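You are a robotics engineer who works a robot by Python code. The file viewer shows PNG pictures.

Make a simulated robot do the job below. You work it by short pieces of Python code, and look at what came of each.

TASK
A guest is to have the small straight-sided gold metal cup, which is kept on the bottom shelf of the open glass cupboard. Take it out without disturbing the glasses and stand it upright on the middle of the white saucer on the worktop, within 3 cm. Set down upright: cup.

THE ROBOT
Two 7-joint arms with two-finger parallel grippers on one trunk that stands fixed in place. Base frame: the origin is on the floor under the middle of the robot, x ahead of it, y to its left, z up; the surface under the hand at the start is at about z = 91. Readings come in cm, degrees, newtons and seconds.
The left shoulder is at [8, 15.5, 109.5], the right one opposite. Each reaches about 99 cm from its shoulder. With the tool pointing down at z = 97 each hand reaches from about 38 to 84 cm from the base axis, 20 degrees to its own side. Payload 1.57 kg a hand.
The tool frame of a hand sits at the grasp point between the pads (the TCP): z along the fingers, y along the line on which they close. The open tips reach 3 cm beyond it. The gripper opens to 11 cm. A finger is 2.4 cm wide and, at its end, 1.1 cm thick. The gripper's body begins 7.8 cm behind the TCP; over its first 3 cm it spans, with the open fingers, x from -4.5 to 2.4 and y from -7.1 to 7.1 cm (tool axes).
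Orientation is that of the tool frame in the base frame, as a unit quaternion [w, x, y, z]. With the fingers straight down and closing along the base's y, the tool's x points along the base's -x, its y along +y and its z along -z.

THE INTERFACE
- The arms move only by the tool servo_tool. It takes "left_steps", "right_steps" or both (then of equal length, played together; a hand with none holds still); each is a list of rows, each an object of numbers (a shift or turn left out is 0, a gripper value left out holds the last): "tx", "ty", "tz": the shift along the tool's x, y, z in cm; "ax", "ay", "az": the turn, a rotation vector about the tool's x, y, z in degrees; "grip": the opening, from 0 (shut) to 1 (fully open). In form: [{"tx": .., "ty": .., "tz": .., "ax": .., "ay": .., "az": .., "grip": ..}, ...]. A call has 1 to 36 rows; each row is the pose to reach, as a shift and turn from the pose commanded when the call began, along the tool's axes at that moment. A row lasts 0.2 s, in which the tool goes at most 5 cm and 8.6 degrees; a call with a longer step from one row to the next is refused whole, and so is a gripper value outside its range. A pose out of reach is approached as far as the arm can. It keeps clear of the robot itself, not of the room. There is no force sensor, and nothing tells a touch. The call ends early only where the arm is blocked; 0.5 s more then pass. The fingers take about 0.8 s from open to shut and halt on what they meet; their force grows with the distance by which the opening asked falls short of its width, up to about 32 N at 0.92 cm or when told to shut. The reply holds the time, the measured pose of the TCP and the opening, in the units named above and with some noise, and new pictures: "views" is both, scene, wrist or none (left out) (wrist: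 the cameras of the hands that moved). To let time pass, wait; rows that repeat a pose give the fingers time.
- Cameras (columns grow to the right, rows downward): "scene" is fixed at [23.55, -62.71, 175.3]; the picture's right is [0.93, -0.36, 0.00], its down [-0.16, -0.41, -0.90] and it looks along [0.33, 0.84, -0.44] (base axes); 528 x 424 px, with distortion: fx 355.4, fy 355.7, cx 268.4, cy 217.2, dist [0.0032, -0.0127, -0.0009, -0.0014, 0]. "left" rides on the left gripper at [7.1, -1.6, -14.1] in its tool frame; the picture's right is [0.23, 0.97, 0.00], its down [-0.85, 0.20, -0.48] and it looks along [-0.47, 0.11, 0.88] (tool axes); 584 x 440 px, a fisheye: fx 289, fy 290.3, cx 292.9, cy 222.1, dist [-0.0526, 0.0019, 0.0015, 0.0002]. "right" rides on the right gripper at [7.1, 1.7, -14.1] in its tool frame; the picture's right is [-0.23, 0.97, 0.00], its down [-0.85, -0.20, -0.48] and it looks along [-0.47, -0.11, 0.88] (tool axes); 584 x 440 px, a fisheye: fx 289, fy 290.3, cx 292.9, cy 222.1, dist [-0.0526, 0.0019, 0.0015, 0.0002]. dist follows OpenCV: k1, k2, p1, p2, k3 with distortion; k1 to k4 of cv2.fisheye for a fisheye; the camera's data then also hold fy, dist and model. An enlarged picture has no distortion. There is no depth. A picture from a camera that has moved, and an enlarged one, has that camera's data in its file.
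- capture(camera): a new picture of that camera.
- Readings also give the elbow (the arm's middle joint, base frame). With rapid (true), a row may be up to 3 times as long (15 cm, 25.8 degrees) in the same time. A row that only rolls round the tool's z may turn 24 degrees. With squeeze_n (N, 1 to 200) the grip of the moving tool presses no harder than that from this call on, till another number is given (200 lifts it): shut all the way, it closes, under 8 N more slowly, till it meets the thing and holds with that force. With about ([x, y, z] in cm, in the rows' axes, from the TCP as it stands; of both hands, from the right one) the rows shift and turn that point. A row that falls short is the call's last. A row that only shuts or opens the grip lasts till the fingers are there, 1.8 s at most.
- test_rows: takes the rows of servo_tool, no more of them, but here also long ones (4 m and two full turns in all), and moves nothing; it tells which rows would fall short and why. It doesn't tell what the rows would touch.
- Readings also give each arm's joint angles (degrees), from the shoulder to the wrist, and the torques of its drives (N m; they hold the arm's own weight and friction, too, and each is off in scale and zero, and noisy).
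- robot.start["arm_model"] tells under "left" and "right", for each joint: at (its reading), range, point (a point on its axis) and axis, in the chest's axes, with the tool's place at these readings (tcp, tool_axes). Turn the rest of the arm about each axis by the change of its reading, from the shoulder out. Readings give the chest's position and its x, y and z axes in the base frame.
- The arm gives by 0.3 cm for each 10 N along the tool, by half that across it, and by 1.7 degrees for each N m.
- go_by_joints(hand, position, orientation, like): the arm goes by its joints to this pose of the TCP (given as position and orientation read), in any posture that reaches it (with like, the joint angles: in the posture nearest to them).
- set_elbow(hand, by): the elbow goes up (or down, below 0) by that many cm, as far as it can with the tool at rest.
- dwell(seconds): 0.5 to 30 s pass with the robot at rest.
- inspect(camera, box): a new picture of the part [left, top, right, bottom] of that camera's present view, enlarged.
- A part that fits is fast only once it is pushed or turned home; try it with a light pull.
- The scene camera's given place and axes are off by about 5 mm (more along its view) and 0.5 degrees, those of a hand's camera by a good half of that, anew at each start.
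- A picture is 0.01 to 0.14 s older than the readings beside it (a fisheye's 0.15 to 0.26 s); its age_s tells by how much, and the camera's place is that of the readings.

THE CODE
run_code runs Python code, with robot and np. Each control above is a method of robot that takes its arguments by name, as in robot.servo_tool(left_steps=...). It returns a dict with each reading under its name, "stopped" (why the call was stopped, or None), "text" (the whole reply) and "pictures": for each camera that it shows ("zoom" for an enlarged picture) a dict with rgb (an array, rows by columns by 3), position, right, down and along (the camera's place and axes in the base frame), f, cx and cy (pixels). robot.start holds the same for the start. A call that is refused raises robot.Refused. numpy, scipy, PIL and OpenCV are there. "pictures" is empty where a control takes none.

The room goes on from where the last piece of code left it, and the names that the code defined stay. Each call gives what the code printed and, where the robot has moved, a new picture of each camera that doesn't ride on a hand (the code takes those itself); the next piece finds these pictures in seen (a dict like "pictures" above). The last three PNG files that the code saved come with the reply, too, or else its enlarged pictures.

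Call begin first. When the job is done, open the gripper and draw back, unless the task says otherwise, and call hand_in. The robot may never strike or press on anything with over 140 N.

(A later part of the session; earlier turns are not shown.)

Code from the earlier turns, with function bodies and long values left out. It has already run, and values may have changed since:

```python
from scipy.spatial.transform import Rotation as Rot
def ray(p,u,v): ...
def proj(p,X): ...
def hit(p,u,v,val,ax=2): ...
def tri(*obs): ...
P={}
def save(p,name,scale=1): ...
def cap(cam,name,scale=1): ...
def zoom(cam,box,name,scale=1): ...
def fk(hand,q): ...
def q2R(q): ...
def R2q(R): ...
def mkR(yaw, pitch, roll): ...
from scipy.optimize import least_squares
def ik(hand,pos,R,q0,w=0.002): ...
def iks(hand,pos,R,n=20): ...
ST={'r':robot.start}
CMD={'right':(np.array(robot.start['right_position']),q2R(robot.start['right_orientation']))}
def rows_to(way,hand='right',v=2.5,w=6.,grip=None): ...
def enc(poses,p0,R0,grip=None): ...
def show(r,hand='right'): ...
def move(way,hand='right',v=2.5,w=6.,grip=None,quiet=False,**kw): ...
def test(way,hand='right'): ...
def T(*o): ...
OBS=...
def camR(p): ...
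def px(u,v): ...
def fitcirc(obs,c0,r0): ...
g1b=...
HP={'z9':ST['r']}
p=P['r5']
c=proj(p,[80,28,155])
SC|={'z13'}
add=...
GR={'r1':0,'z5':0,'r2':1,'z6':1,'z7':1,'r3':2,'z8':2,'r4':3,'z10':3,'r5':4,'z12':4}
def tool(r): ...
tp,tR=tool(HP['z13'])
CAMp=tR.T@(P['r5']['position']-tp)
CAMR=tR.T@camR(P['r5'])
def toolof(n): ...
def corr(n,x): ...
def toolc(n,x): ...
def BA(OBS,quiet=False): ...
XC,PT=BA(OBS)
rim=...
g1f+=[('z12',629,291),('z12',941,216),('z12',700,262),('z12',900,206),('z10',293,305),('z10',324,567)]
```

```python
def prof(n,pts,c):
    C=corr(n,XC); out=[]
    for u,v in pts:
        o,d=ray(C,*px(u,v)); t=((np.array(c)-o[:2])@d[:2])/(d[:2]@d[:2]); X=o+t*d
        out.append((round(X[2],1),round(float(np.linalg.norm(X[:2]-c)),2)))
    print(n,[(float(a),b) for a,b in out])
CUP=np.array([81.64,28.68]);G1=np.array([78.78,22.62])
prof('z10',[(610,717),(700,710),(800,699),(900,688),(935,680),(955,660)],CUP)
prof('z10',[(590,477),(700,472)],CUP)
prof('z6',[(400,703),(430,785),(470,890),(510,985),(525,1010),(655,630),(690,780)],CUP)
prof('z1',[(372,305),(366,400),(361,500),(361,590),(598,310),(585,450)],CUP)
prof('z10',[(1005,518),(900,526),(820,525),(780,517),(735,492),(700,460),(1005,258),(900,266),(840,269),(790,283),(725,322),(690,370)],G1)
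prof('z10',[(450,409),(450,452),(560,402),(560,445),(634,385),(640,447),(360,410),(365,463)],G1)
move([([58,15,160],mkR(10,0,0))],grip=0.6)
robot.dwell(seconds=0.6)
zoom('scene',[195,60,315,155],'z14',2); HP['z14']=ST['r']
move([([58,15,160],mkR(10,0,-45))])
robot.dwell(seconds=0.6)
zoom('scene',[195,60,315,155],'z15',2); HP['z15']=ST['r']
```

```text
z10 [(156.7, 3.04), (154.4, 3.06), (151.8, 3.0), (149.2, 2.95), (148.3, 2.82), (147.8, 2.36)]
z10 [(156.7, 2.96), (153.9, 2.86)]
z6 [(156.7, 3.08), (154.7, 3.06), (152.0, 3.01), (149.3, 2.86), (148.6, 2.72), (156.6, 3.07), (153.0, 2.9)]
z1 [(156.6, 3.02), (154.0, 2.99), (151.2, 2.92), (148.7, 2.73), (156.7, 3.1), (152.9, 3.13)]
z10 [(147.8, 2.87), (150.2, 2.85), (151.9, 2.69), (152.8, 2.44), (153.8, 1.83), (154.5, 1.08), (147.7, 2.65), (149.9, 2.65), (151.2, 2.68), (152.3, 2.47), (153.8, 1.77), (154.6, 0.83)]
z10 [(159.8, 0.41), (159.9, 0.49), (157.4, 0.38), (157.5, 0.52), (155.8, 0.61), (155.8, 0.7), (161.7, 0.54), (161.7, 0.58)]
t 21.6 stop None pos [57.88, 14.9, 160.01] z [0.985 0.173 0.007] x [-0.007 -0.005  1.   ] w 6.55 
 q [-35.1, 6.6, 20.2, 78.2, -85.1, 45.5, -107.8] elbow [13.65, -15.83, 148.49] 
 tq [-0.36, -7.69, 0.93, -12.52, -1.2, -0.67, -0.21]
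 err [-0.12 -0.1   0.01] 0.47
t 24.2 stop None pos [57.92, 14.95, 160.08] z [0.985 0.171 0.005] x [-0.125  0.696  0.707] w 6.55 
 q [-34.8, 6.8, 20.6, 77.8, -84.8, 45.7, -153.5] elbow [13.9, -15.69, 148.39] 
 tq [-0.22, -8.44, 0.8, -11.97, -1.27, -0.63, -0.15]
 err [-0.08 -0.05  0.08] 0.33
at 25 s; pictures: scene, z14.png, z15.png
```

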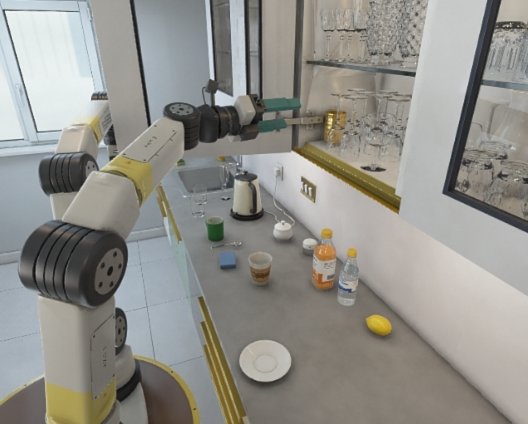

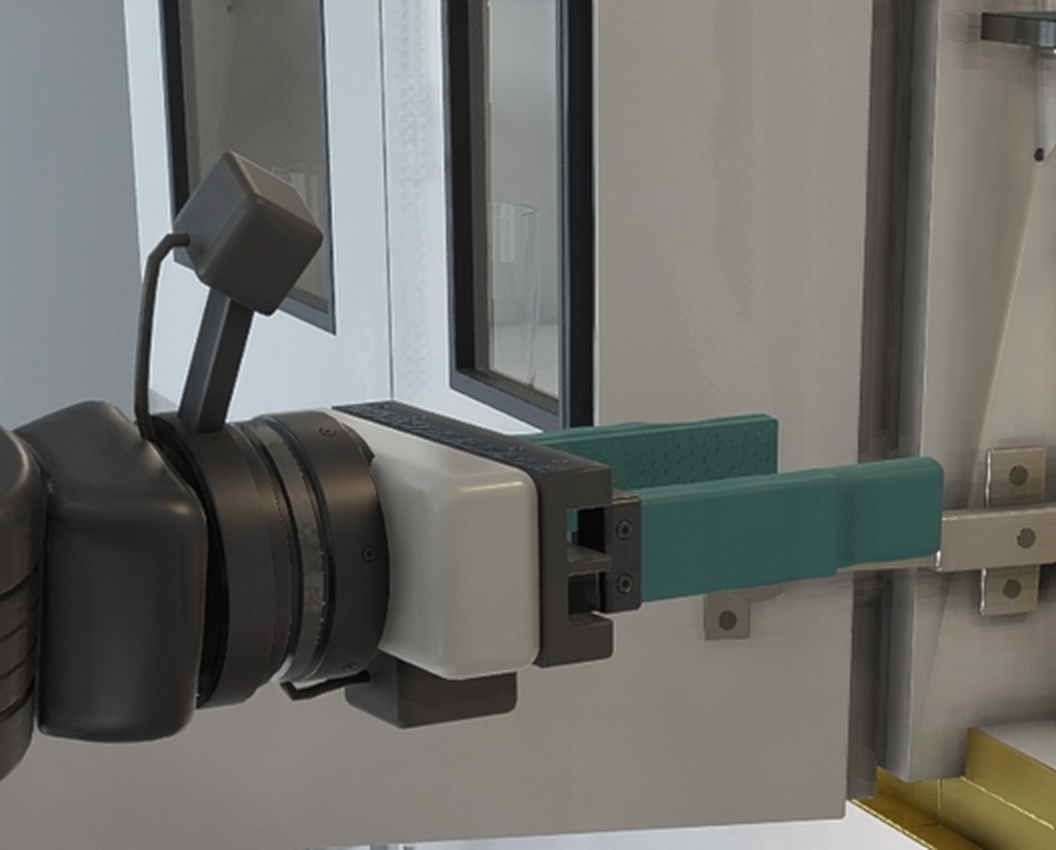

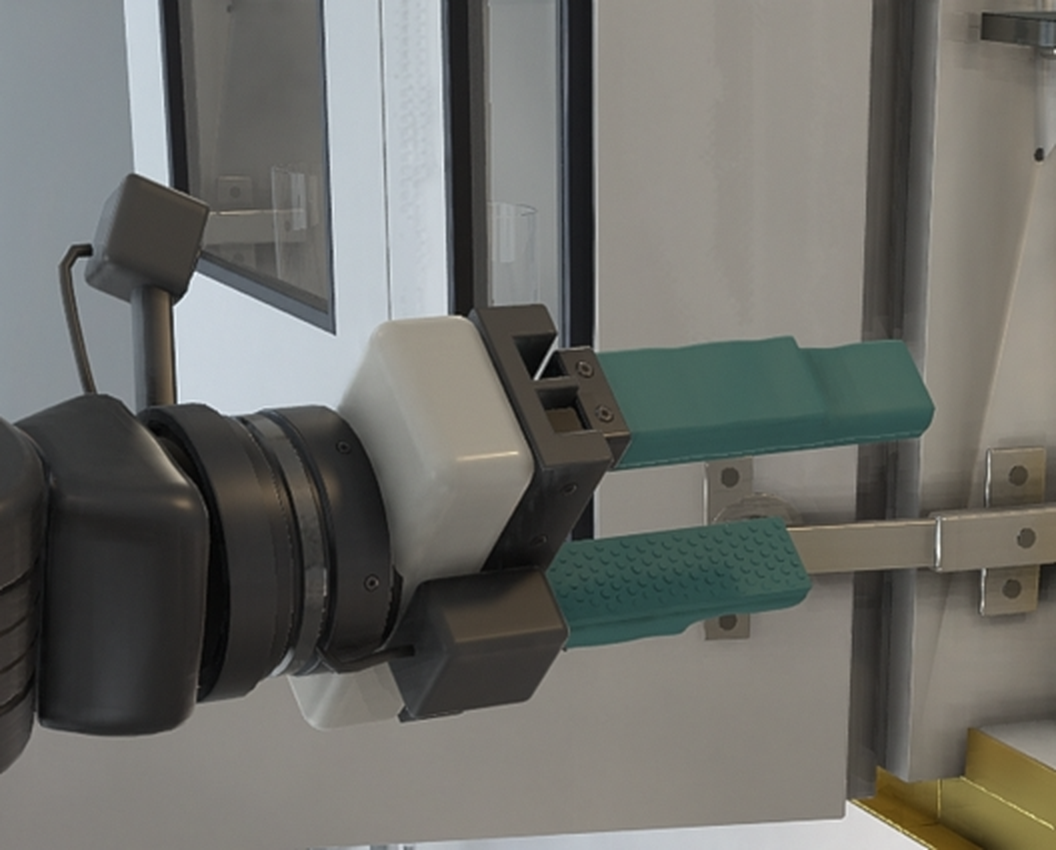

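```python
def boxpts(xr,yr,zr,s=0.25):
    g=[np.linspace(a,b,max(2,int(np.ceil((b-a)/s))+1)) for a,b in (xr,yr,zr)]
    X=np.stack(np.meshgrid(*g,indexing='ij'),-1); m=np.ones(X.shape[:3],bool); m[1:-1,1:-1,1:-1]=False
    return X[m]
def sph(c,r,n=300):
    v=np.random.default_rng(1).normal(size=(n,3)); return np.array(c)+r*v/np.linalg.norm(v,axis=1)[:,None]
BODY=np.vstack([boxpts((-2.4,2.4),(-5.5,5.5),(-9.6,-7.8),.5),boxpts((-2.5,2.5),(-5.6,5.6),(-12.8,-9.7),.5),boxpts((-4.5,-2.4),(-2,2),(-12.8,-9.6),.7),boxpts((-3.7,3.7),(-3.7,3.7),(-22,-12.8),1),sph((0,0,-24.3),6.5),sph((7.9,1.8,-15.2),2.3)])
FIN=np.vstack([boxpts((-1.2,1.2),(0,1.1),(0,3)),boxpts((-1.32,1.32),(0,1.57),(-7.8,0))])
def gpts(w):
    r=FIN+[0,w/2,0]; l=r*[1,-1,1]; return {'R':r,'L':l,'B':BODY}
def sdbox(X,lo,hi):
    c=(np.array(lo)+hi)/2;h=(np.array(hi)-lo)/2;d=np.abs(X-c)-h
    return np.linalg.norm(np.maximum(d,0),axis=1)+np.minimum(d.max(1),0)
GP=np.array([(147.9,2.8),(150,2.82),(151.3,2.76),(152.5,2.5),(153.8,1.8),(154.6,0.95),(155.0,0.5),(155.8,0.66),(156.4,0.46),(161.2,0.46),(161.8,0.6),(162.3,1.1),(162.65,2.8),(163.0,2.8),(163.05,0)])
GZ=np.linspace(147.9,163.05,200);GRr=np.interp(GZ,GP[:,0],GP[:,1]); GC=np.vstack([np.c_[GRr,GZ],np.c_[np.linspace(0,2.8,30),np.full(30,163.03)],np.c_[np.linspace(1.1,2.8,30),np.linspace(162.3,162.65,30)]])
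from scipy.spatial import cKDTree
GT=cKDTree(GC)
def sdglass(X,c):
    r=np.linalg.norm(X[:,:2]-c,axis=1); d=GT.query(np.c_[r,X[:,2]])[0]
    return np.where(r<np.interp(X[:,2],GP[:,0],GP[:,1],right=0),-d,d)
GL={'G1':G1,'G0':np.array([88.4,29.1]),'G2':np.array([78.95,16.13]),'G3':np.array([86.85,22.66])}
da=np.radians(7.4);DR=np.array([[-np.cos(da),np.sin(da),0],[np.sin(da),np.cos(da),0],[0,0,1]])
def sds(X):
    D=(X-[69.8,33.3,0])@DR.T
    o={'wall':sdbox(X,[72.35,33.22,145],[100,35,230]),'hinge':np.minimum.reduce([sdbox(X,[72.7,31.85,153.75],[79.4,33.3,155.45]),sdbox(X,[74.7,32.8,151.9],[76.4,33.3,157.25]),sdbox(X,[65.7,32.2,153.8],[72.7,33.5,155.5])]),
    'door':sdbox(D,[0,0,145.1],[50,2,230]),'up':np.minimum(sdbox(X,[73.5,-50,170.1],[100,33.3,171]),sdbox(X,[75.4,32.2,169.3],[76.4,33.3,170.1])),'shelf':np.minimum(sdbox(X,[74.5,-50,140],[100,35,147.9]),sdbox(X,[70,-50,140],[100,35,146]))}
    for k,c in GL.items(): o[k]=sdglass(X,c)
    return o
def clear(p,R,w,lim=1.2,cup=None):
    out={}
    parts={k:p+X@R.T for k,X in gpts(w).items()}
    if cup is not None: parts['cup']=cup
    for k,X in parts.items():
        for n,d in sds(X).items():
            if d.min()<lim: out[k+'-'+n]=round(float(d.min()),2)
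    return out
def gpose(yaw,pitch,tip,zc,lat=0,c=CUP):
    # tip: how far the finger's centre line ends beyond the cup's axis; zc: height of that line at the axis
    R=mkR(yaw,pitch,0); return np.r_[c,zc]+R[:,2]*(tip-3)-R[:,1]*lat,R
for yaw in (6,7.5,9):
  for pitch,zc in ((10,156.65),(18,156.4),(25,156.2)):
    for tip in (0.3,0.8):
        print(yaw,pitch,tip,clear(*gpose(yaw,pitch,tip,zc),6.45))
```

```text
6 10 0.3 {'R-G1': 0.3, 'L-wall': 0.03, 'L-hinge': -0.13, 'B-wall': 1.16, 'B-hinge': 0.61, 'B-door': 0.33}
6 10 0.8 {'R-G1': 0.3, 'L-wall': -0.03, 'L-hinge': -0.14, 'B-wall': 0.67, 'B-hinge': 0.52, 'B-door': 0.23}
6 18 0.3 {'R-G1': 0.37, 'L-wall': -0.0, 'L-hinge': -0.14, 'B-wall': 0.48, 'B-door': 0.24}
6 18 0.8 {'R-G1': 0.37, 'L-wall': -0.05, 'L-hinge': -0.14, 'B-wall': 0.01, 'B-door': 0.23}
6 25 0.3 {'R-G1': 0.43, 'L-wall': -0.03, 'L-hinge': -0.13, 'B-wall': -0.04, 'B-door': 0.24}
6 25 0.8 {'R-G1': 0.43, 'L-wall': -0.08, 'L-hinge': -0.13, 'B-wall': -0.09, 'B-door': 0.24}
7.5 10 0.3 {'R-G1': 0.22, 'L-wall': 0.1, 'L-hinge': -0.02, 'B-hinge': 0.61, 'B-door': 0.63}
7.5 10 0.8 {'R-G1': 0.22, 'L-wall': 0.04, 'L-hinge': -0.02, 'B-wall': 0.84, 'B-hinge': 0.52, 'B-door': 0.55}
7.5 18 0.3 {'R-G1': 0.29, 'L-wall': 0.07, 'L-hinge': -0.02, 'B-wall': 0.66, 'B-door': 0.53}
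7.5 18 0.8 {'R-G1': 0.3, 'L-wall': 0.01, 'L-hinge': -0.02, 'B-wall': 0.26, 'B-door': 0.53}
7.5 25 0.3 {'R-G1': 0.37, 'L-wall': 0.03, 'L-hinge': -0.02, 'B-wall': 0.2, 'B-door': 0.53}
7.5 25 0.8 {'R-G1': 0.37, 'L-wall': -0.03, 'L-hinge': -0.01, 'B-wall': 0.14, 'B-door': 0.53}
9 10 0.3 {'R-G1': 0.14, 'L-wall': 0.18, 'L-hinge': 0.09, 'B-hinge': 0.61, 'B-door': 0.92}
9 10 0.8 {'R-G1': 0.14, 'L-wall': 0.11, 'L-hinge': 0.1, 'B-wall': 1.06, 'B-hinge': 0.52, 'B-door': 0.87}
9 18 0.3 {'R-G1': 0.21, 'L-wall': 0.14, 'L-hinge': 0.09, 'B-wall': 0.89, 'B-door': 0.82}
9 18 0.8 {'R-G1': 0.21, 'L-wall': 0.07, 'L-hinge': 0.1, 'B-wall': 0.53, 'B-door': 0.82}
9 25 0.3 {'R-G1': 0.28, 'L-wall': 0.1, 'L-hinge': 0.1, 'B-wall': 0.44, 'B-door': 0.82}
9 25 0.8 {'R-G1': 0.28, 'L-wall': 0.03, 'L-hinge': 0.09, 'B-wall': 0.37, 'B-door': 0.82}
at 25 s; pictures: none, as the robot has not moved
```

```python
FIN=np.vstack([boxpts((-1.2,1.2),(0,1.1),(0,3)),boxpts((-1.32,1.32),(0,1.53),(-7.8,0))])
def cuppts(c,z0):
    th=np.linspace(0,2*np.pi,90,endpoint=False);zz=np.r_[0,0.2,0.5,np.linspace(1,9.14,18)];rr=np.interp(zz,[0,0.2,0.5,1.2,9.14],[2.2,2.5,2.75,2.9,3.07])
    return np.vstack([np.c_[c[0]+r_*np.cos(th),c[1]+r_*np.sin(th),np.full_like(th,z0+z)] for z,r_ in zip(zz,rr)])
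for yaw in (7,8,9):
  for pitch,zc in ((24,156.3),(28,156.2),(32,156.1)):
    for tip in (0.0,0.35):
        print(yaw,pitch,tip,clear(*gpose(yaw,pitch,tip,zc),6.45,2.0))
p,R=gpose(8,27,0.25,156.25)
for d in [(0,0,0),(0,0,1),(-1,0,1.6),(-2,0,2.3),(-3,0,3),(-4,0,3.6),(-5.5,-.1,4),(-7,-.4,4),(-9,-1,4),(-12,-3,4),(-16,-6,4)]:
    d=np.array(d,float); print(d,clear(p+d,R,6.05,1.5,cuppts(CUP+d[:2],147.9+d[2])))
q=ST['r']['right_joint angles']; q,e=ik('right',p,R,q); print(q.round(0),e,fk('right',q)[2].round(0))
```

```text
7 24 0.0 {'R-G1': 0.44, 'L-wall': 0.09, 'L-hinge': -0.02, 'L-door': 1.5, 'B-wall': 0.26, 'B-door': 0.43}
7 24 0.35 {'R-G1': 0.44, 'L-wall': 0.05, 'L-hinge': -0.02, 'L-door': 1.69, 'B-wall': 0.13, 'B-door': 0.44}
7 28 0.0 {'R-G1': 0.45, 'L-wall': 0.07, 'L-hinge': -0.01, 'L-door': 1.64, 'B-wall': 0.11, 'B-door': 0.43, 'B-up': 1.7}
7 28 0.35 {'R-G1': 0.45, 'L-wall': 0.03, 'L-hinge': 0.01, 'L-door': 1.85, 'B-wall': 0.07, 'B-door': 0.43, 'B-up': 1.37, 'B-G1': 1.74}
7 32 0.0 {'R-G1': 0.45, 'L-wall': 0.05, 'L-hinge': 0.22, 'L-door': 1.84, 'B-wall': 0.04, 'B-door': 0.43, 'B-up': 0.92, 'B-G1': 1.73}
7 32 0.35 {'R-G1': 0.45, 'L-wall': 0.01, 'L-hinge': 0.19, 'B-wall': 0.01, 'B-door': 0.43, 'B-up': 0.59, 'B-G1': 1.38}
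8 24 0.0 {'R-G1': 0.39, 'L-wall': 0.14, 'L-hinge': 0.05, 'L-door': 1.62, 'B-wall': 0.43, 'B-door': 0.63}
8 24 0.35 {'R-G1': 0.39, 'L-wall': 0.09, 'L-hinge': 0.06, 'L-door': 1.78, 'B-wall': 0.29, 'B-door': 0.62}
8 28 0.0 {'R-G1': 0.39, 'L-wall': 0.11, 'L-hinge': 0.08, 'L-door': 1.74, 'B-wall': 0.26, 'B-door': 0.62, 'B-up': 1.64, 'B-G1': 1.97}
8 28 0.35 {'R-G1': 0.39, 'L-wall': 0.07, 'L-hinge': 0.06, 'L-door': 1.92, 'B-wall': 0.22, 'B-door': 0.62, 'B-up': 1.31, 'B-G1': 1.64}
8 32 0.0 {'R-G1': 0.39, 'L-wall': 0.09, 'L-hinge': 0.17, 'L-door': 1.91, 'B-wall': 0.19, 'B-door': 0.62, 'B-up': 0.87, 'B-G1': 1.64}
8 32 0.35 {'R-G1': 0.39, 'L-wall': 0.05, 'L-hinge': 0.18, 'B-wall': 0.15, 'B-door': 0.62, 'B-up': 0.55, 'B-G1': 1.29}
9 24 0.0 {'R-G1': 0.32, 'L-wall': 0.19, 'L-hinge': 0.13, 'L-door': 1.75, 'B-wall': 0.61, 'B-door': 0.82}
9 24 0.35 {'R-G1': 0.32, 'L-wall': 0.14, 'L-hinge': 0.13, 'L-door': 1.88, 'B-wall': 0.45, 'B-door': 0.82, 'B-G1': 2.0}
9 28 0.0 {'R-G1': 0.32, 'L-wall': 0.16, 'L-hinge': 0.14, 'L-door': 1.85, 'B-wall': 0.42, 'B-door': 0.82, 'B-up': 1.58, 'B-G1': 1.87}
9 28 0.35 {'R-G1': 0.32, 'L-wall': 0.11, 'L-hinge': 0.15, 'B-wall': 0.37, 'B-door': 0.82, 'B-up': 1.25, 'B-G1': 1.54}
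9 32 0.0 {'R-G1': 0.32, 'L-wall': 0.13, 'L-hinge': 0.17, 'L-door': 2.0, 'B-wall': 0.34, 'B-door': 0.82, 'B-up': 0.82, 'B-G1': 1.55}
9 32 0.35 {'R-G1': 0.32, 'L-wall': 0.09, 'L-hinge': 0.2, 'B-wall': 0.3, 'B-door': 0.82, 'B-up': 0.48, 'B-G1': 1.2}
[0. 0. 0.] {'R-G1': 0.59, 'L-wall': 0.29, 'L-hinge': 0.26, 'B-wall': 0.25, 'B-door': 0.62, 'cup-wall': 1.47, 'cup-hinge': 0.86, 'cup-shelf': 0.0, 'cup-G1': 0.97, 'cup-G0': 1.04}
[0. 0. 1.] {'R-G1': 0.59, 'L-wall': 0.29, 'L-hinge': 0.82, 'B-wall': 0.25, 'B-door': 0.62, 'cup-wall': 1.47, 'cup-hinge': 0.88, 'cup-shelf': 1.0, 'cup-G1': 0.99, 'cup-G0': 1.06}
[-1.   0.   1.6] {'R-G1': 0.58, 'L-wall': 0.29, 'L-hinge': 0.87, 'B-wall': 0.75, 'B-door': 0.49, 'cup-wall': 1.47, 'cup-hinge': 0.41, 'cup-G1': 0.66}
[-2.   0.   2.3] {'R-G1': 0.44, 'L-wall': 0.29, 'L-hinge': 1.22, 'L-door': 1.39, 'B-door': 0.44, 'cup-wall': 1.47, 'cup-hinge': 0.21, 'cup-G1': 0.5}
[-3.  0.  3.] {'R-G1': 0.31, 'L-wall': 0.29, 'L-hinge': 1.36, 'L-door': 1.25, 'B-door': 0.35, 'cup-wall': 1.47, 'cup-hinge': 0.2, 'cup-G1': 0.56}
[-4.   0.   3.6] {'R-G1': 0.27, 'L-wall': 0.29, 'L-hinge': 1.46, 'L-door': 1.11, 'B-door': 0.48, 'cup-wall': 1.47, 'cup-hinge': 0.21, 'cup-G1': 0.79}
[-5.5 -0.1  4. ] {'R-G1': 0.85, 'L-wall': 0.39, 'L-door': 1.0, 'B-door': 0.77, 'cup-hinge': 0.32, 'cup-G1': 1.22}
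[-7.  -0.4  4. ] {'R-G1': 1.47, 'L-wall': 0.71, 'L-door': 1.09, 'B-door': 1.26, 'cup-hinge': 0.62}
[-9. -1.  4.] {'L-wall': 1.35, 'L-door': 1.41, 'cup-hinge': 1.22}
[-12.  -3.   4.] {}
[-16.  -6.   4.] {}
[ -42.   49.   22.   12.  -60.   59. -150.] 10.376738661248217 [[  8. -13.  95.]
 [  8. -16. 110.]
 [ 15. -11. 118.]
 [ 31.   3. 136.]
 [ 37.   6. 145.]
 [ 52.  19. 159.]
 [ 58.  21. 157.]]
at 25 s; pictures: none, as the robot has not moved
```

```python
C=corr('z3',XC)
def hitplane(C,u,v,p0,n):
    o,d=ray(C,*px(u,v)); return o+d*((np.array(p0)-o)@n)/(d@n)
print('door corner',hitplane(C,211,570,[69.8,33.3,0],DR[1]),hit(C,*px(211,570),145.1),hitplane(C,112,0,[69.8,33.3,0],DR[1]))
print('glass corner',hitplane(C,312,461,[69.8,33.3,0],DR[1]),hit(C,*px(312,461),153.53))
for pitch in (8,12,15,18,20):
    p,R=gpose(8.5,pitch,0.3,156.5); print(pitch,p.round(1))
    for q0 in ([0,-30,0,20,0,50,170],[0,-30,0,20,0,50,-170],[30,-30,-30,20,40,50,120],[-30,-30,30,20,-40,50,-120],[0,-30,0,20,160,-50,0],[30,-30,-30,20,-120,-50,-40]):
        q,e=ik('left',p,R,q0); print('  ',q.round(0),round(e,2),fk('left',q)[2][3].round(0))
move([([58,15,160],mkR(10,0,0)),([50,0,155],mkR(15,0,0))])
```

```text
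door corner [ 20.97379543  39.64141678 145.76364235] [ 20.91587419  41.97175389 145.1       ] [ 21.28901993  39.60047626 183.83368673]
glass corner [ 29.52781594  38.53044349 153.79702626] [ 29.60343554  39.80944691 153.53      ]
8 [ 79.   28.3 156.9]
   [-20.  20. -37.  52.  14.  27. 170.] 0.0 [ 24.  18. 145.]
   [   4.   18.    5.   52.  -22.   28. -170.] 0.0 [ 24.  22. 145.]
   [-23.  21. -43.  52.  20.  28. 166.] 0.0 [ 25.  17. 145.]
   [  15.   19.   22.   52.  -35.   30. -163.] 0.0 [ 24.  24. 145.]
   [  1.  18.   0.  52. 162. -28.   8.] 0.0 [ 24.  22. 145.]
   [ -25.   22.  -47.   52. -155.  -28.  -16.] 0.0 [ 25.  16. 145.]
12 [ 79.   28.3 157.1]
   [-19.  24. -40.  44.  17.  37. 170.] 0.0 [ 26.  17. 144.]
   [   9.   21.   15.   44.  -27.   38. -170.] 0.0 [ 26.  23. 144.]
   [-19.  24. -41.  44.  19.  37. 169.] 0.0 [ 26.  17. 144.]
   [  14.   22.   24.   44.  -34.   39. -167.] 0.0 [ 26.  24. 144.]
   [  3.  21.   3.  44. 162. -37.   6.] 0.0 [ 26.  22. 144.]
   [ -22.   25.  -47.   44. -156.  -37.  -13.] 0.0 [ 27.  17. 144.]
15 [ 79.1  28.3 157.2]
   [-17.  27. -43.  36.  22.  45. 170.] 0.0 [ 28.  17. 143.]
   [  12.   25.   26.   36.  -34.   46. -170.] 0.0 [ 28.  23. 143.]
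   [-17.  27. -43.  36.  22.  45. 170.] 0.0 [ 28.  17. 143.]
   [  12.   25.   26.   36.  -34.   46. -170.] 0.0 [ 28.  23. 143.]
   [  3.  24.   5.  36. 162. -45.   5.] 0.0 [ 28.  22. 143.]
   [ -18.   28.  -47.   36. -154.  -45.  -11.] 0.0 [ 28.  17. 143.]
18 [ 79.1  28.3 157.3]
   [-13.  33. -55.  23.  37.  56. 170.] 0.02 [ 32.  18. 141.]
   [  14.   33.   53.   24.  -59.   59. -170.] 0.04 [ 31.  23. 140.]
   [-13.  34. -56.  23.  37.  56. 170.] 0.01 [ 32.  18. 141.]
   [  15.   33.   55.   24.  -60.   60. -170.] 0.02 [ 31.  23. 140.]
   [  2.  30.   6.  23. 162. -55.   2.] 0.0 [ 31.  21. 141.]
   [ -12.   33.  -48.   23. -150.  -55.   -9.] 0.0 [ 31.  19. 141.]
20 [ 79.1  28.3 157.4]
   [-11.  39. -86.  15.  69.  65. 170.] 0.43 [ 33.  19. 139.]
   [  15.   38.   80.   20.  -85.   67. -170.] 0.58 [ 33.  23. 139.]
   [-10.  40. -90.  15.  74.  66. 170.] 0.43 [ 33.  20. 139.]
   [  15.   38.   82.   20.  -86.   67. -170.] 0.57 [ 33.  23. 139.]
   [  1.  35.   7.  12. 162. -62.   0.] 0.4 [ 34.  20. 139.]
   [  -6.   37.  -50.   12. -145.  -63.   -6.] 0.4 [ 34.  20. 139.]
t 29.0 stop None pos [50.21, -0.15, 155.13] z [ 0.966  0.258 -0.002] x [ 0.003 -0.002  1.   ] w 6.55 
 q [-29.8, -20.4, 7.2, 107.3, -73.9, 22.5, -112.4] elbow [-0.64, -26.18, 146.27] 
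 tq [0.54, -0.85, 0.95, -12.82, -0.79, -0.75, -0.12]
 err [ 0.21 -0.15  0.13] 0.23
at 29 s; pictures: scene
```

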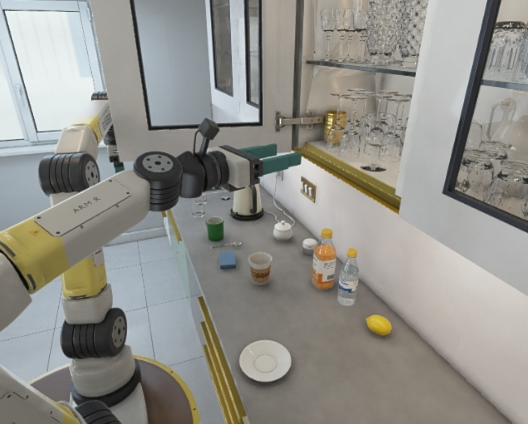

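```python
move([([50,-16,148],mkR(25,0,0))])
r=ST['r']; CMD['left']=(np.array(r['left_position']),q2R(r['left_orientation'])); show(r,'left')
def armclear(hand,q):
    p,R,J=fk(hand,q); seg=[J[1],J[2],J[3],J[4],J[5],J[6],p-R[:,2]*10,p]
    X=np.vstack([np.linspace(a,b,8) for a,b in zip(seg[:-1],seg[1:])])
    D=(X-[69.8,33.3,0])@DR.T
    return round(float(sdbox(D,[0,0,145.1],[49.5,5,230]).min()),1)
def sim(way,hand='left',q=None):
    q=ST['r'][hand+'_joint angles'] if q is None else q
    for p,R in rows_to(way,hand,v=7,w=18):
        q,e=ik(hand,p,R,q); J=fk(hand,q)[2]; print(p.round(0),q.round(0),round(e,1),'elb',J[3].round(0),'wr',J[5].round(0),'door',armclear(hand,q))
wayL=[([13,57,130],mkR(20,90,180)),([12,55,112],mkR(40,90,180)),([14,46,106],mkR(50,90,180)),([27,39,106],mkR(40,90,180)),([36,27,106],mkR(20,90,180)),([39,15,108],mkR(0,90,180))]
sim(wayL); test(wayL,'left')
```

```text
t 31.0 stop None pos [50.03, -15.92, 147.93] z [0.906 0.423 0.001] x [ 0.001 -0.003  1.   ] w 6.55 
 q [-63.6, -42.6, -33.0, 118.5, -61.0, 15.6, -149.5] elbow [-0.96, -42.88, 136.47] 
 tq [0.43, 7.14, 4.3, -11.51, -0.21, -1.23, -0.11]
 err [ 0.03  0.08 -0.07] 0.16
t 31.0 stop None pos [19.83, 58.16, 134.05] z [ 0.    -0.002 -1.   ] x [-1.  0. -0.] w 11.02 
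 q [68.3, 1.9, -3.1, 67.2, -2.9, 102.2, -72.2] elbow [9.67, 26.48, 147.35] 
 tq [-0.14, -14.66, 1.2, -7.81, -0.17, -0.22, 0.08]
[ 16.  58. 132.] [ 71.  -1.  -5.  75.  -2.  98. -66.] 0.0 elb [  9.  25. 148.] wr [ 16.  58. 156.] door 8.0
[ 13.  57. 130.] [ 73.  -4.  -8.  81.  -2.  94. -61.] 0.0 elb [  8.  23. 148.] wr [ 13.  57. 154.] door 10.2
[ 13.  56. 124.] [ 74.  -6.  -8.  93.  -2.  84. -55.] 0.0 elb [  7.  22. 148.] wr [ 13.  56. 148.] door 10.4
[ 12.  56. 118.] [ 74.  -6.  -8. 103.  -2.  74. -48.] 0.0 elb [  7.  22. 148.] wr [ 12.  56. 142.] door 10.5
[ 12.  55. 112.] [ 75.  -5.  -8. 112.  -2.  64. -42.] 0.0 elb [  8.  22. 148.] wr [ 12.  55. 136.] door 10.9
[ 13.  50. 109.] [ 75.  -9.  -5. 122.  -3.  58. -34.] 0.0 elb [  7.  20. 149.] wr [ 13.  50. 133.] door 10.9
[ 14.  46. 106.] [ 75. -12.  -2. 132.  -3.  52. -25.] 0.0 elb [  7.  17. 149.] wr [ 14.  46. 130.] door 12.1
[ 18.  44. 106.] [ 72. -14.   4. 133.  -3.  52. -19.] 0.0 elb [  7.  16. 149.] wr [ 18.  44. 130.] door 10.7
[ 23.  41. 106.] [ 69. -14.  10. 134.  -3.  52. -13.] 0.0 elb [  7.  16. 149.] wr [ 23.  41. 130.] door 10.2
[ 27.  39. 106.] [ 65. -12.  16. 133.  -3.  52.  -7.] 0.0 elb [  7.  17. 149.] wr [ 27.  39. 130.] door 10.6
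[ 30.  35. 106.] [ 61. -13.  22. 134.  -3.  52.  -5.] 0.0 elb [  7.  17. 149.] wr [ 30.  35. 130.] door 12.5
[ 33.  31. 106.] [ 57. -12.  28. 134.  -3.  52.  -2.] 0.0 elb [  7.  17. 149.] wr [ 33.  31. 130.] door 14.4
[ 36.  27. 106.] [ 54.  -9.  34. 133.  -4.  52.   3.] 0.0 elb [  8.  18. 149.] wr [ 36.  27. 130.] door 16.3
[ 38.  21. 107.] [ 48. -10.  40. 132.  -4.  54.   4.] 0.0 elb [  7.  17. 149.] wr [ 38.  21. 131.] door 19.8
[ 39.  15. 108.] [ 43.  -7.  47. 130.  -5.  56.   6.] 0.0 elb [  8.  18. 149.] wr [ 39.  15. 132.] door 22.4
every row is in reach
at 31 s; pictures: scene
```

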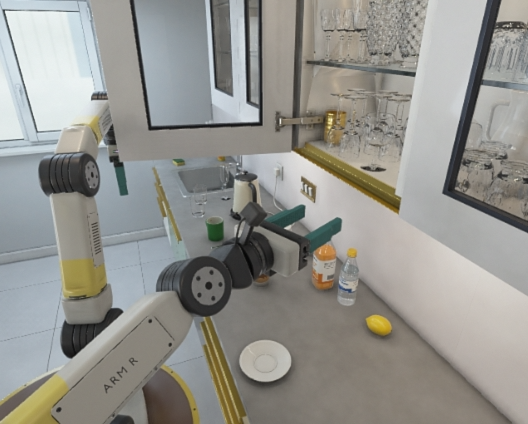

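```python
zoom('scene',[60,60,220,188],'door0',1)
ok=move(wayL[:3],'left'); print(armclear('left',ST['r']['left_joint angles']))
sim(wayL[3:])
```

```text
t 35.6 stop None pos [13.95, 46.07, 105.91] z [-0.005  0.006 -1.   ] x [-0.643 -0.765 -0.002] w 11.02 
 q [74.0, -12.4, -3.1, 132.1, -3.7, 51.1, -24.9] elbow [6.24, 17.45, 148.79] 
 tq [0.56, -8.54, 0.95, -7.34, -0.06, -0.12, 0.0]
 err [-0.05  0.07 -0.09] 0.48
12.2
[ 18.  44. 106.] [ 71. -14.   3. 133.  -4.  52. -19.] 0.0 elb [  6.  17. 149.] wr [ 18.  44. 130.] door 10.7
[ 23.  41. 106.] [ 67. -13.   9. 134.  -3.  52. -13.] 0.0 elb [  6.  16. 149.] wr [ 23.  41. 130.] door 10.2
[ 27.  39. 106.] [ 64. -12.  15. 133.  -4.  52.  -7.] 0.0 elb [  7.  17. 149.] wr [ 27.  39. 130.] door 10.6
[ 30.  35. 106.] [ 60. -13.  21. 134.  -3.  52.  -4.] 0.0 elb [  7.  17. 149.] wr [ 30.  35. 130.] door 12.4
[ 33.  31. 106.] [ 56. -12.  27. 134.  -3.  52.  -1.] 0.0 elb [  7.  17. 149.] wr [ 33.  31. 130.] door 14.4
[ 36.  27. 106.] [ 53.  -9.  33. 133.  -5.  52.   3.] 0.0 elb [  8.  18. 149.] wr [ 36.  27. 130.] door 16.3
[ 38.  21. 107.] [ 47.  -9.  39. 132.  -4.  54.   4.] 0.0 elb [  7.  18. 149.] wr [ 38.  21. 131.] door 19.8
[ 39.  15. 108.] [ 42.  -7.  46. 130.  -5.  56.   7.] 0.0 elb [  8.  18. 149.] wr [ 39.  15. 132.] door 22.3
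at 36 s; pictures: scene, door0.png
```

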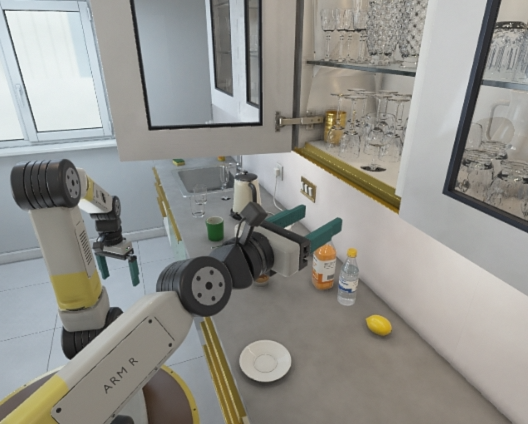

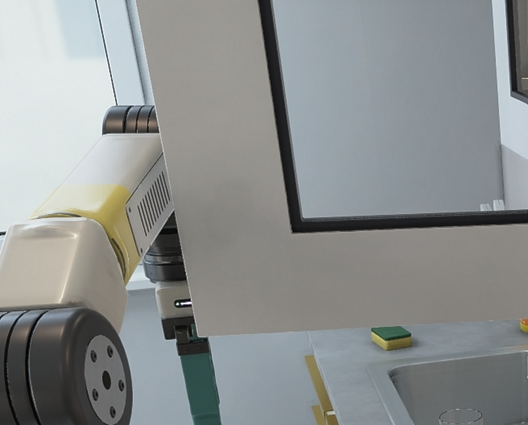

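```python
ok=move(wayL[3:],'left',v=2.0); print(armclear('left',ST['r']['left_joint angles']))
robot.dwell(seconds=0.5)
cap('left','l1',2)
way2=[([46,13,120],mkR(0,70,180)),([52,13,138],mkR(0,40,180)),([55,13,152],mkR(8,15,180))]
sim(way2); test(way2,'left')
```

```text
t 40.7 stop None pos [38.71, 15.13, 107.89] z [ 0.002  0.004 -1.   ] x [-1.     0.    -0.002] w 11.02 
 q [40.6, -7.5, 44.6, 130.7, -5.1, 55.2, 6.6] elbow [8.11, 18.34, 148.48] 
 tq [-0.39, -5.51, 0.96, -7.82, -0.06, -0.14, 0.04]
 err [-0.29  0.13 -0.11] 0.26
22.5
[ 41.  14. 112.] [ 39. -11.  43. 126.  -2.  56.   5.] 0.0 elb [  6.  17. 149.] wr [ 39.  14. 136.] door 23.6
[ 44.  14. 116.] [ 38. -14.  42. 122.  -1.  55.   4.] 0.0 elb [  4.  16. 149.] wr [ 38.  14. 140.] door 24.2
[ 46.  13. 120.] [ 38. -16.  42. 118.   0.  54.   3.] 0.0 elb [  3.  15. 149.] wr [ 38.  13. 143.] door 24.4
[ 48.  13. 126.] [ 36. -20.  38. 114.   3.  52.   1.] 0.0 elb [  1.  14. 148.] wr [ 36.  13. 147.] door 24.3
[ 50.  13. 132.] [ 34. -22.  36. 110.   4.  48.  -1.] 0.0 elb [ -1.  13. 148.] wr [ 34.  13. 151.] door 24.0
[ 52.  13. 138.] [ 34. -23.  35. 106.   5.  43.  -1.] 0.0 elb [ -1.  13. 148.] wr [ 33.  13. 154.] door 23.2
[ 53.  13. 143.] [ 36. -25.  37. 103.   4.  39.   2.] 0.0 elb [ -2.  11. 147.] wr [ 32.  12. 155.] door 22.4
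[ 54.  13. 147.] [ 40. -27.  39. 101.   3.  33.   5.] 0.0 elb [ -2.  10. 147.] wr [ 32.  11. 157.] door 22.2
[ 55.  13. 152.] [ 46. -28.  43.  98.   2.  28.   8.] 0.0 elb [ -1.   8. 147.] wr [ 32.  10. 158.] door 22.0
every row is in reach
at 41 s; pictures: scene, l1.png
```

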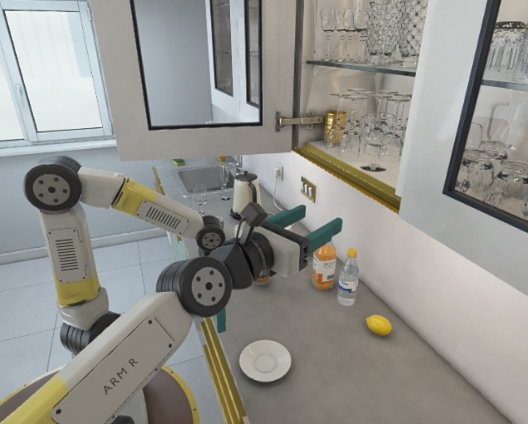

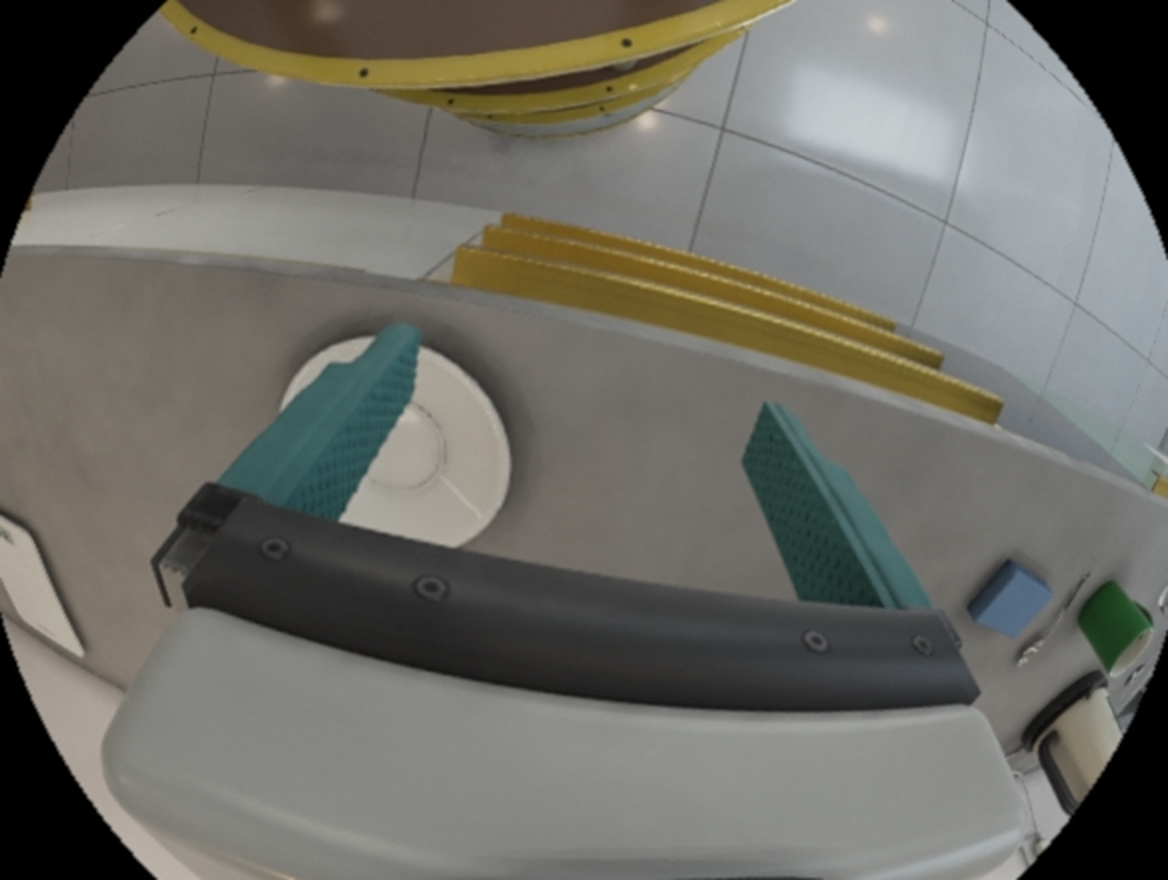

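```python
ok=move([([50,8,114],mkR(0,72,180))],'left')
robot.dwell(seconds=0.5)
cap('left','l2',2)
zoom('scene',[225,325,305,395],'zs',2)
ok=move(way2,'left',grip=0.6)
robot.dwell(seconds=0.5)
cap('left','l3',2); HP['l3']=ST['r']
```

```text
t 43.5 stop None pos [49.6, 8.23, 113.83] z [ 0.306  0.004 -0.952] x [-0.952  0.001 -0.306] w 11.02 
 q [35.2, -0.9, 53.4, 119.0, -18.2, 48.3, 27.4] elbow [11.2, 19.99, 148.49] 
 tq [-1.05, -8.04, 2.2, -8.23, -0.23, -0.5, 0.05]
 err [-0.4   0.23 -0.17] 0.28
t 48.6 stop None pos [54.86, 13.2, 152.04] z [ 0.956  0.135 -0.26 ] x [-0.258 -0.032 -0.966] w 6.59 
 q [28.2, -22.8, 35.7, 98.2, -24.1, 29.9, 28.4] elbow [-1.99, 13.93, 147.66] 
 tq [0.12, -2.48, 0.0, -9.07, -0.47, -1.29, 0.07]
 err [-0.14  0.2   0.04] 0.24
at 49 s; pictures: scene, l2.png, zs.png, l3.png
```

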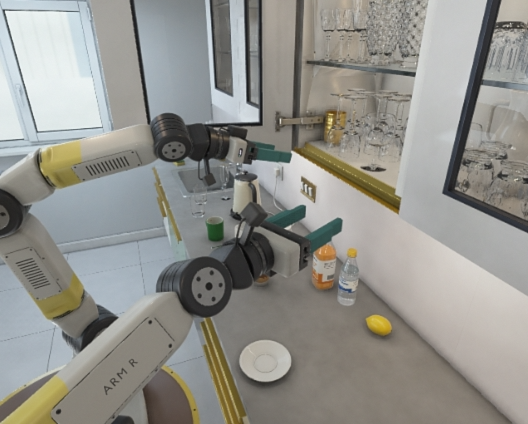

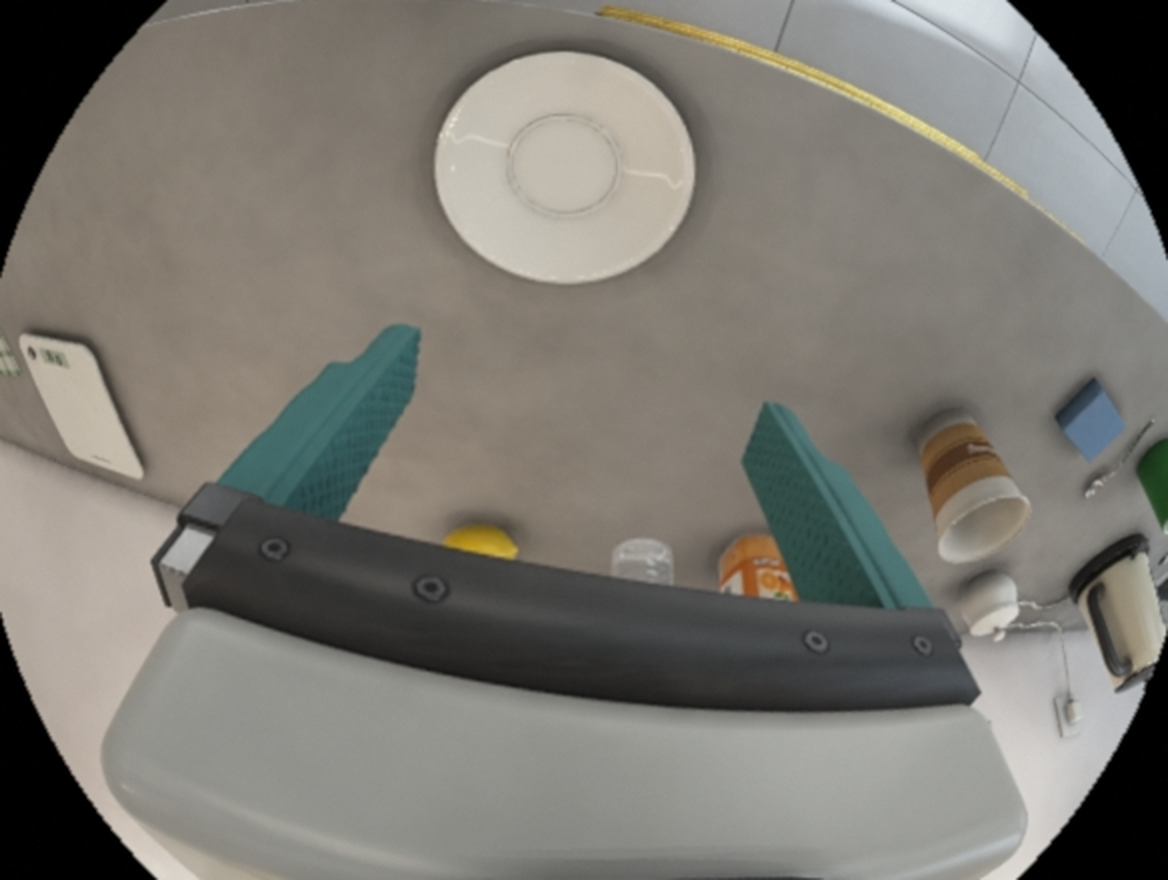

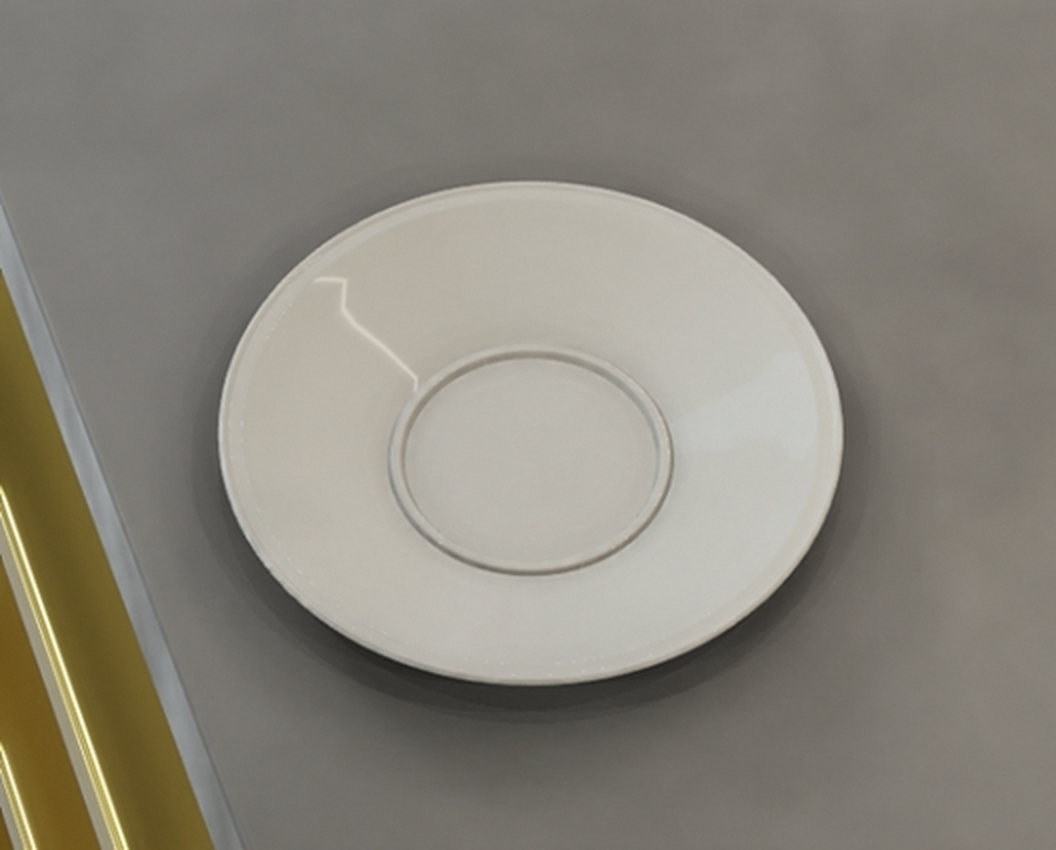

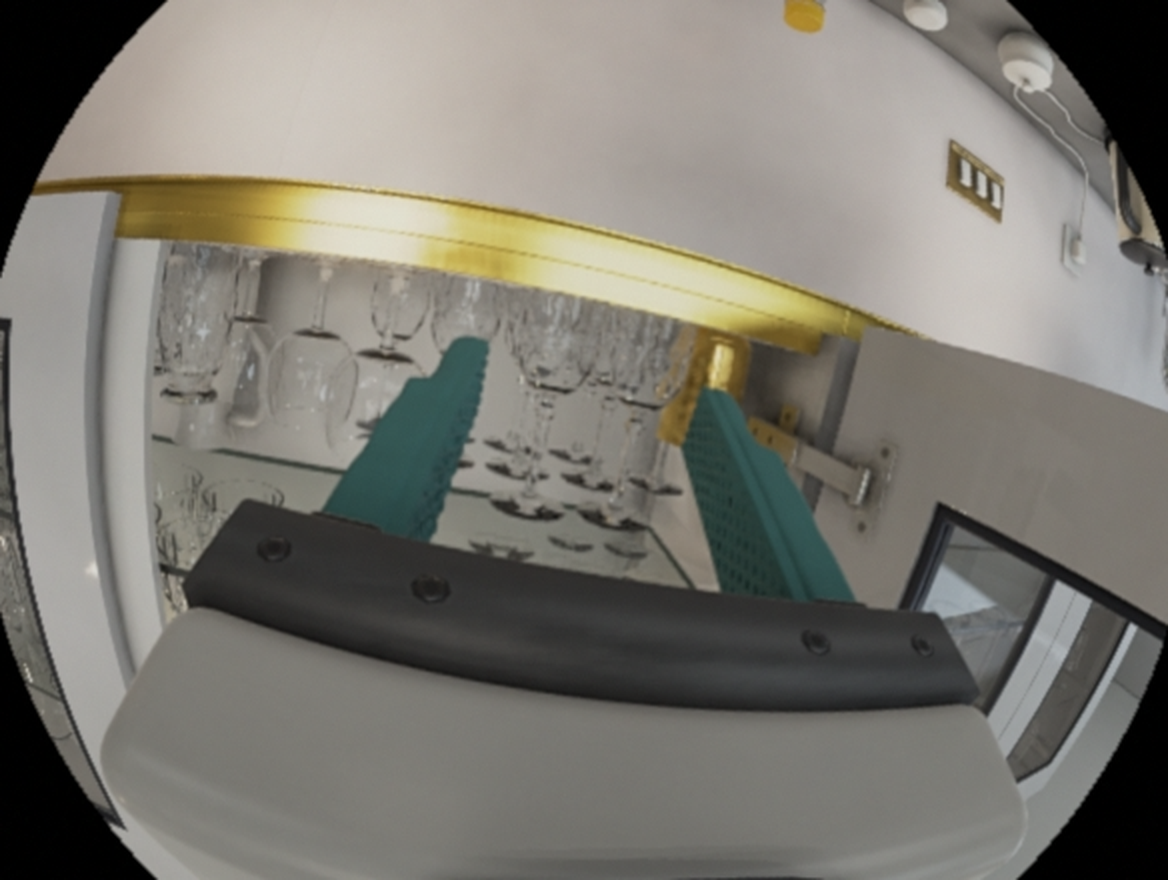

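```python
BODY=np.vstack([boxpts((-2.4,2.4),(-5.5,5.5),(-9.6,-7.8),.5),boxpts((-2.5,2.5),(-5.6,5.6),(-12.8,-9.7),.5),boxpts((-4.5,-2.4),(-2,2),(-12.8,-9.6),.7),boxpts((-3.7,3.7),(-3.7,3.7),(-22,-12.8),1),sph((0,0,-24.3),6.5),sph((7.9,-1.8,-15.2),2.3)])
def gpose(yaw,pitch,tip,zc,lat=0,c=CUP):
    R=mkR(yaw,pitch,180); return np.r_[c,zc]+R[:,2]*(tip-3)+R[:,1]*lat,R   # lat: to the left
for yaw in (7.5,8.5,9.5):
  for pitch,zc in ((13,156.6),(15,156.5),(15,157.0)):
    for tip in (0.3,):
        print(yaw,pitch,zc,tip,clear(*gpose(yaw,pitch,tip,zc),6.45,1.5))
def flip(p):
    q=dict(p); H,W=p['rgb'].shape[:2]; q['rgb']=p['rgb'][::-1,::-1].copy(); q['right']=-p['right'];q['down']=-p['down'];q['cx']=W-1-p['cx'];q['cy']=H-1-p['cy']; return q
def lcap(name,scale=2):
    p=flip(robot.capture(camera='left')['pictures']['left']); save(p,name,scale); return p
def lzoom(X,h,name,scale=2):
    p=robot.capture(camera='left')['pictures']['left']; c=proj(p,X)
    p=flip(robot.inspect(camera='left',box=[int(c[0]-h),int(c[1]-h),int(c[0]+h),int(c[1]+h)])['pictures']['zoom']); save(p,name,scale); return p
CMD['left']=(CMD['left'][0]+np.array([-0.25,0.17,-0.08]),CMD['left'][1])
pg,Rg=gpose(8.5,15,0.3,156.6)
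pre=pg-Rg[:,2]*16
print(pre,clear(pre,Rg,6.6,5))
sim([(pre,Rg),(pg,Rg)]); test([(pre,Rg),(pg,Rg),(pg+[0,0,1.5],Rg)],'left')
ok=move([(pre,Rg)],'left',v=1.5)
robot.dwell(seconds=0.6); HP['l4']=ST['r']
lcap('l4'); lzoom([79,28,156],95,'y4')
```

```text
7.5 13 156.6 0.3 {'R-wall': 0.13, 'R-hinge': 0.01, 'R-door': 1.5, 'L-G1': 0.3, 'B-wall': 1.09, 'B-hinge': 1.12, 'B-door': 0.61}
7.5 15 156.5 0.3 {'R-wall': 0.12, 'R-hinge': 0.02, 'L-G1': 0.31, 'B-wall': 0.93, 'B-hinge': 1.4, 'B-door': 0.56}
7.5 15 157.0 0.3 {'R-wall': 0.12, 'R-hinge': 0.03, 'L-G1': 0.42, 'B-wall': 0.93, 'B-door': 0.56}
8.5 13 156.6 0.3 {'R-wall': 0.18, 'R-hinge': 0.1, 'L-G1': 0.25, 'B-wall': 1.23, 'B-hinge': 1.12, 'B-door': 0.82}
8.5 15 156.5 0.3 {'R-wall': 0.17, 'R-hinge': 0.1, 'L-G1': 0.25, 'B-wall': 1.07, 'B-hinge': 1.4, 'B-door': 0.77}
8.5 15 157.0 0.3 {'R-wall': 0.17, 'R-hinge': 0.1, 'L-G1': 0.36, 'B-wall': 1.07, 'B-door': 0.77}
9.5 13 156.6 0.3 {'R-wall': 0.18, 'R-hinge': 0.17, 'L-G1': 0.2, 'B-wall': 1.38, 'B-hinge': 1.12, 'B-door': 1.01}
9.5 15 156.5 0.3 {'R-wall': 0.18, 'R-hinge': 0.17, 'L-G1': 0.2, 'B-wall': 1.22, 'B-hinge': 1.4, 'B-door': 0.99}
9.5 15 157.0 0.3 {'R-wall': 0.18, 'R-hinge': 0.18, 'L-G1': 0.29, 'B-wall': 1.22, 'B-door': 0.99}
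[ 63.77559145  26.01014625 161.43991614] {'R-hinge': 4.26, 'R-door': 2.89, 'B-door': 4.61}
[ 58.  17. 155.] [ 27. -16.  32.  89. -23.  33.  22.] 0.0 elb [  2.  16. 148.] wr [ 35.  14. 161.] door 17.3
[ 61.  22. 158.] [ 26.  -9.  30.  78. -21.  37.  15.] 0.0 elb [  6.  19. 149.] wr [ 38.  18. 165.] door 12.6
[ 64.  26. 161.] [ 26.  -1.  30.  63. -20.  43.  10.] 0.0 elb [ 11.  21. 148.] wr [ 41.  23. 168.] door 8.0
[ 69.  27. 160.] [ 22.   7.  30.  57. -28.  43.  13.] 0.0 elb [ 16.  23. 147.] wr [ 46.  23. 166.] door 6.6
[ 74.  28. 159.] [ 18.  16.  29.  49. -33.  44.  13.] 0.0 elb [ 22.  24. 146.] wr [ 51.  24. 165.] door 6.3
[ 79.  28. 157.] [ 12.  26.  28.  36. -36.  47.  10.] 0.0 elb [ 28.  23. 143.] wr [ 56.  25. 164.] door 6.3
every row is in reach
t 52.2 stop None pos [64.17, 25.6, 161.38] z [ 0.954  0.145 -0.261] x [-0.259 -0.035 -0.965] w 6.59 
 q [24.3, -0.5, 28.4, 63.1, -21.4, 43.3, 10.2] elbow [11.6, 21.33, 148.04] 
 tq [-0.95, -11.2, 2.14, -7.82, -0.37, -1.47, 0.11]
 err [ 0.39 -0.41 -0.06] 0.28
at 53 s; pictures: scene, l4.png, y4.png
```

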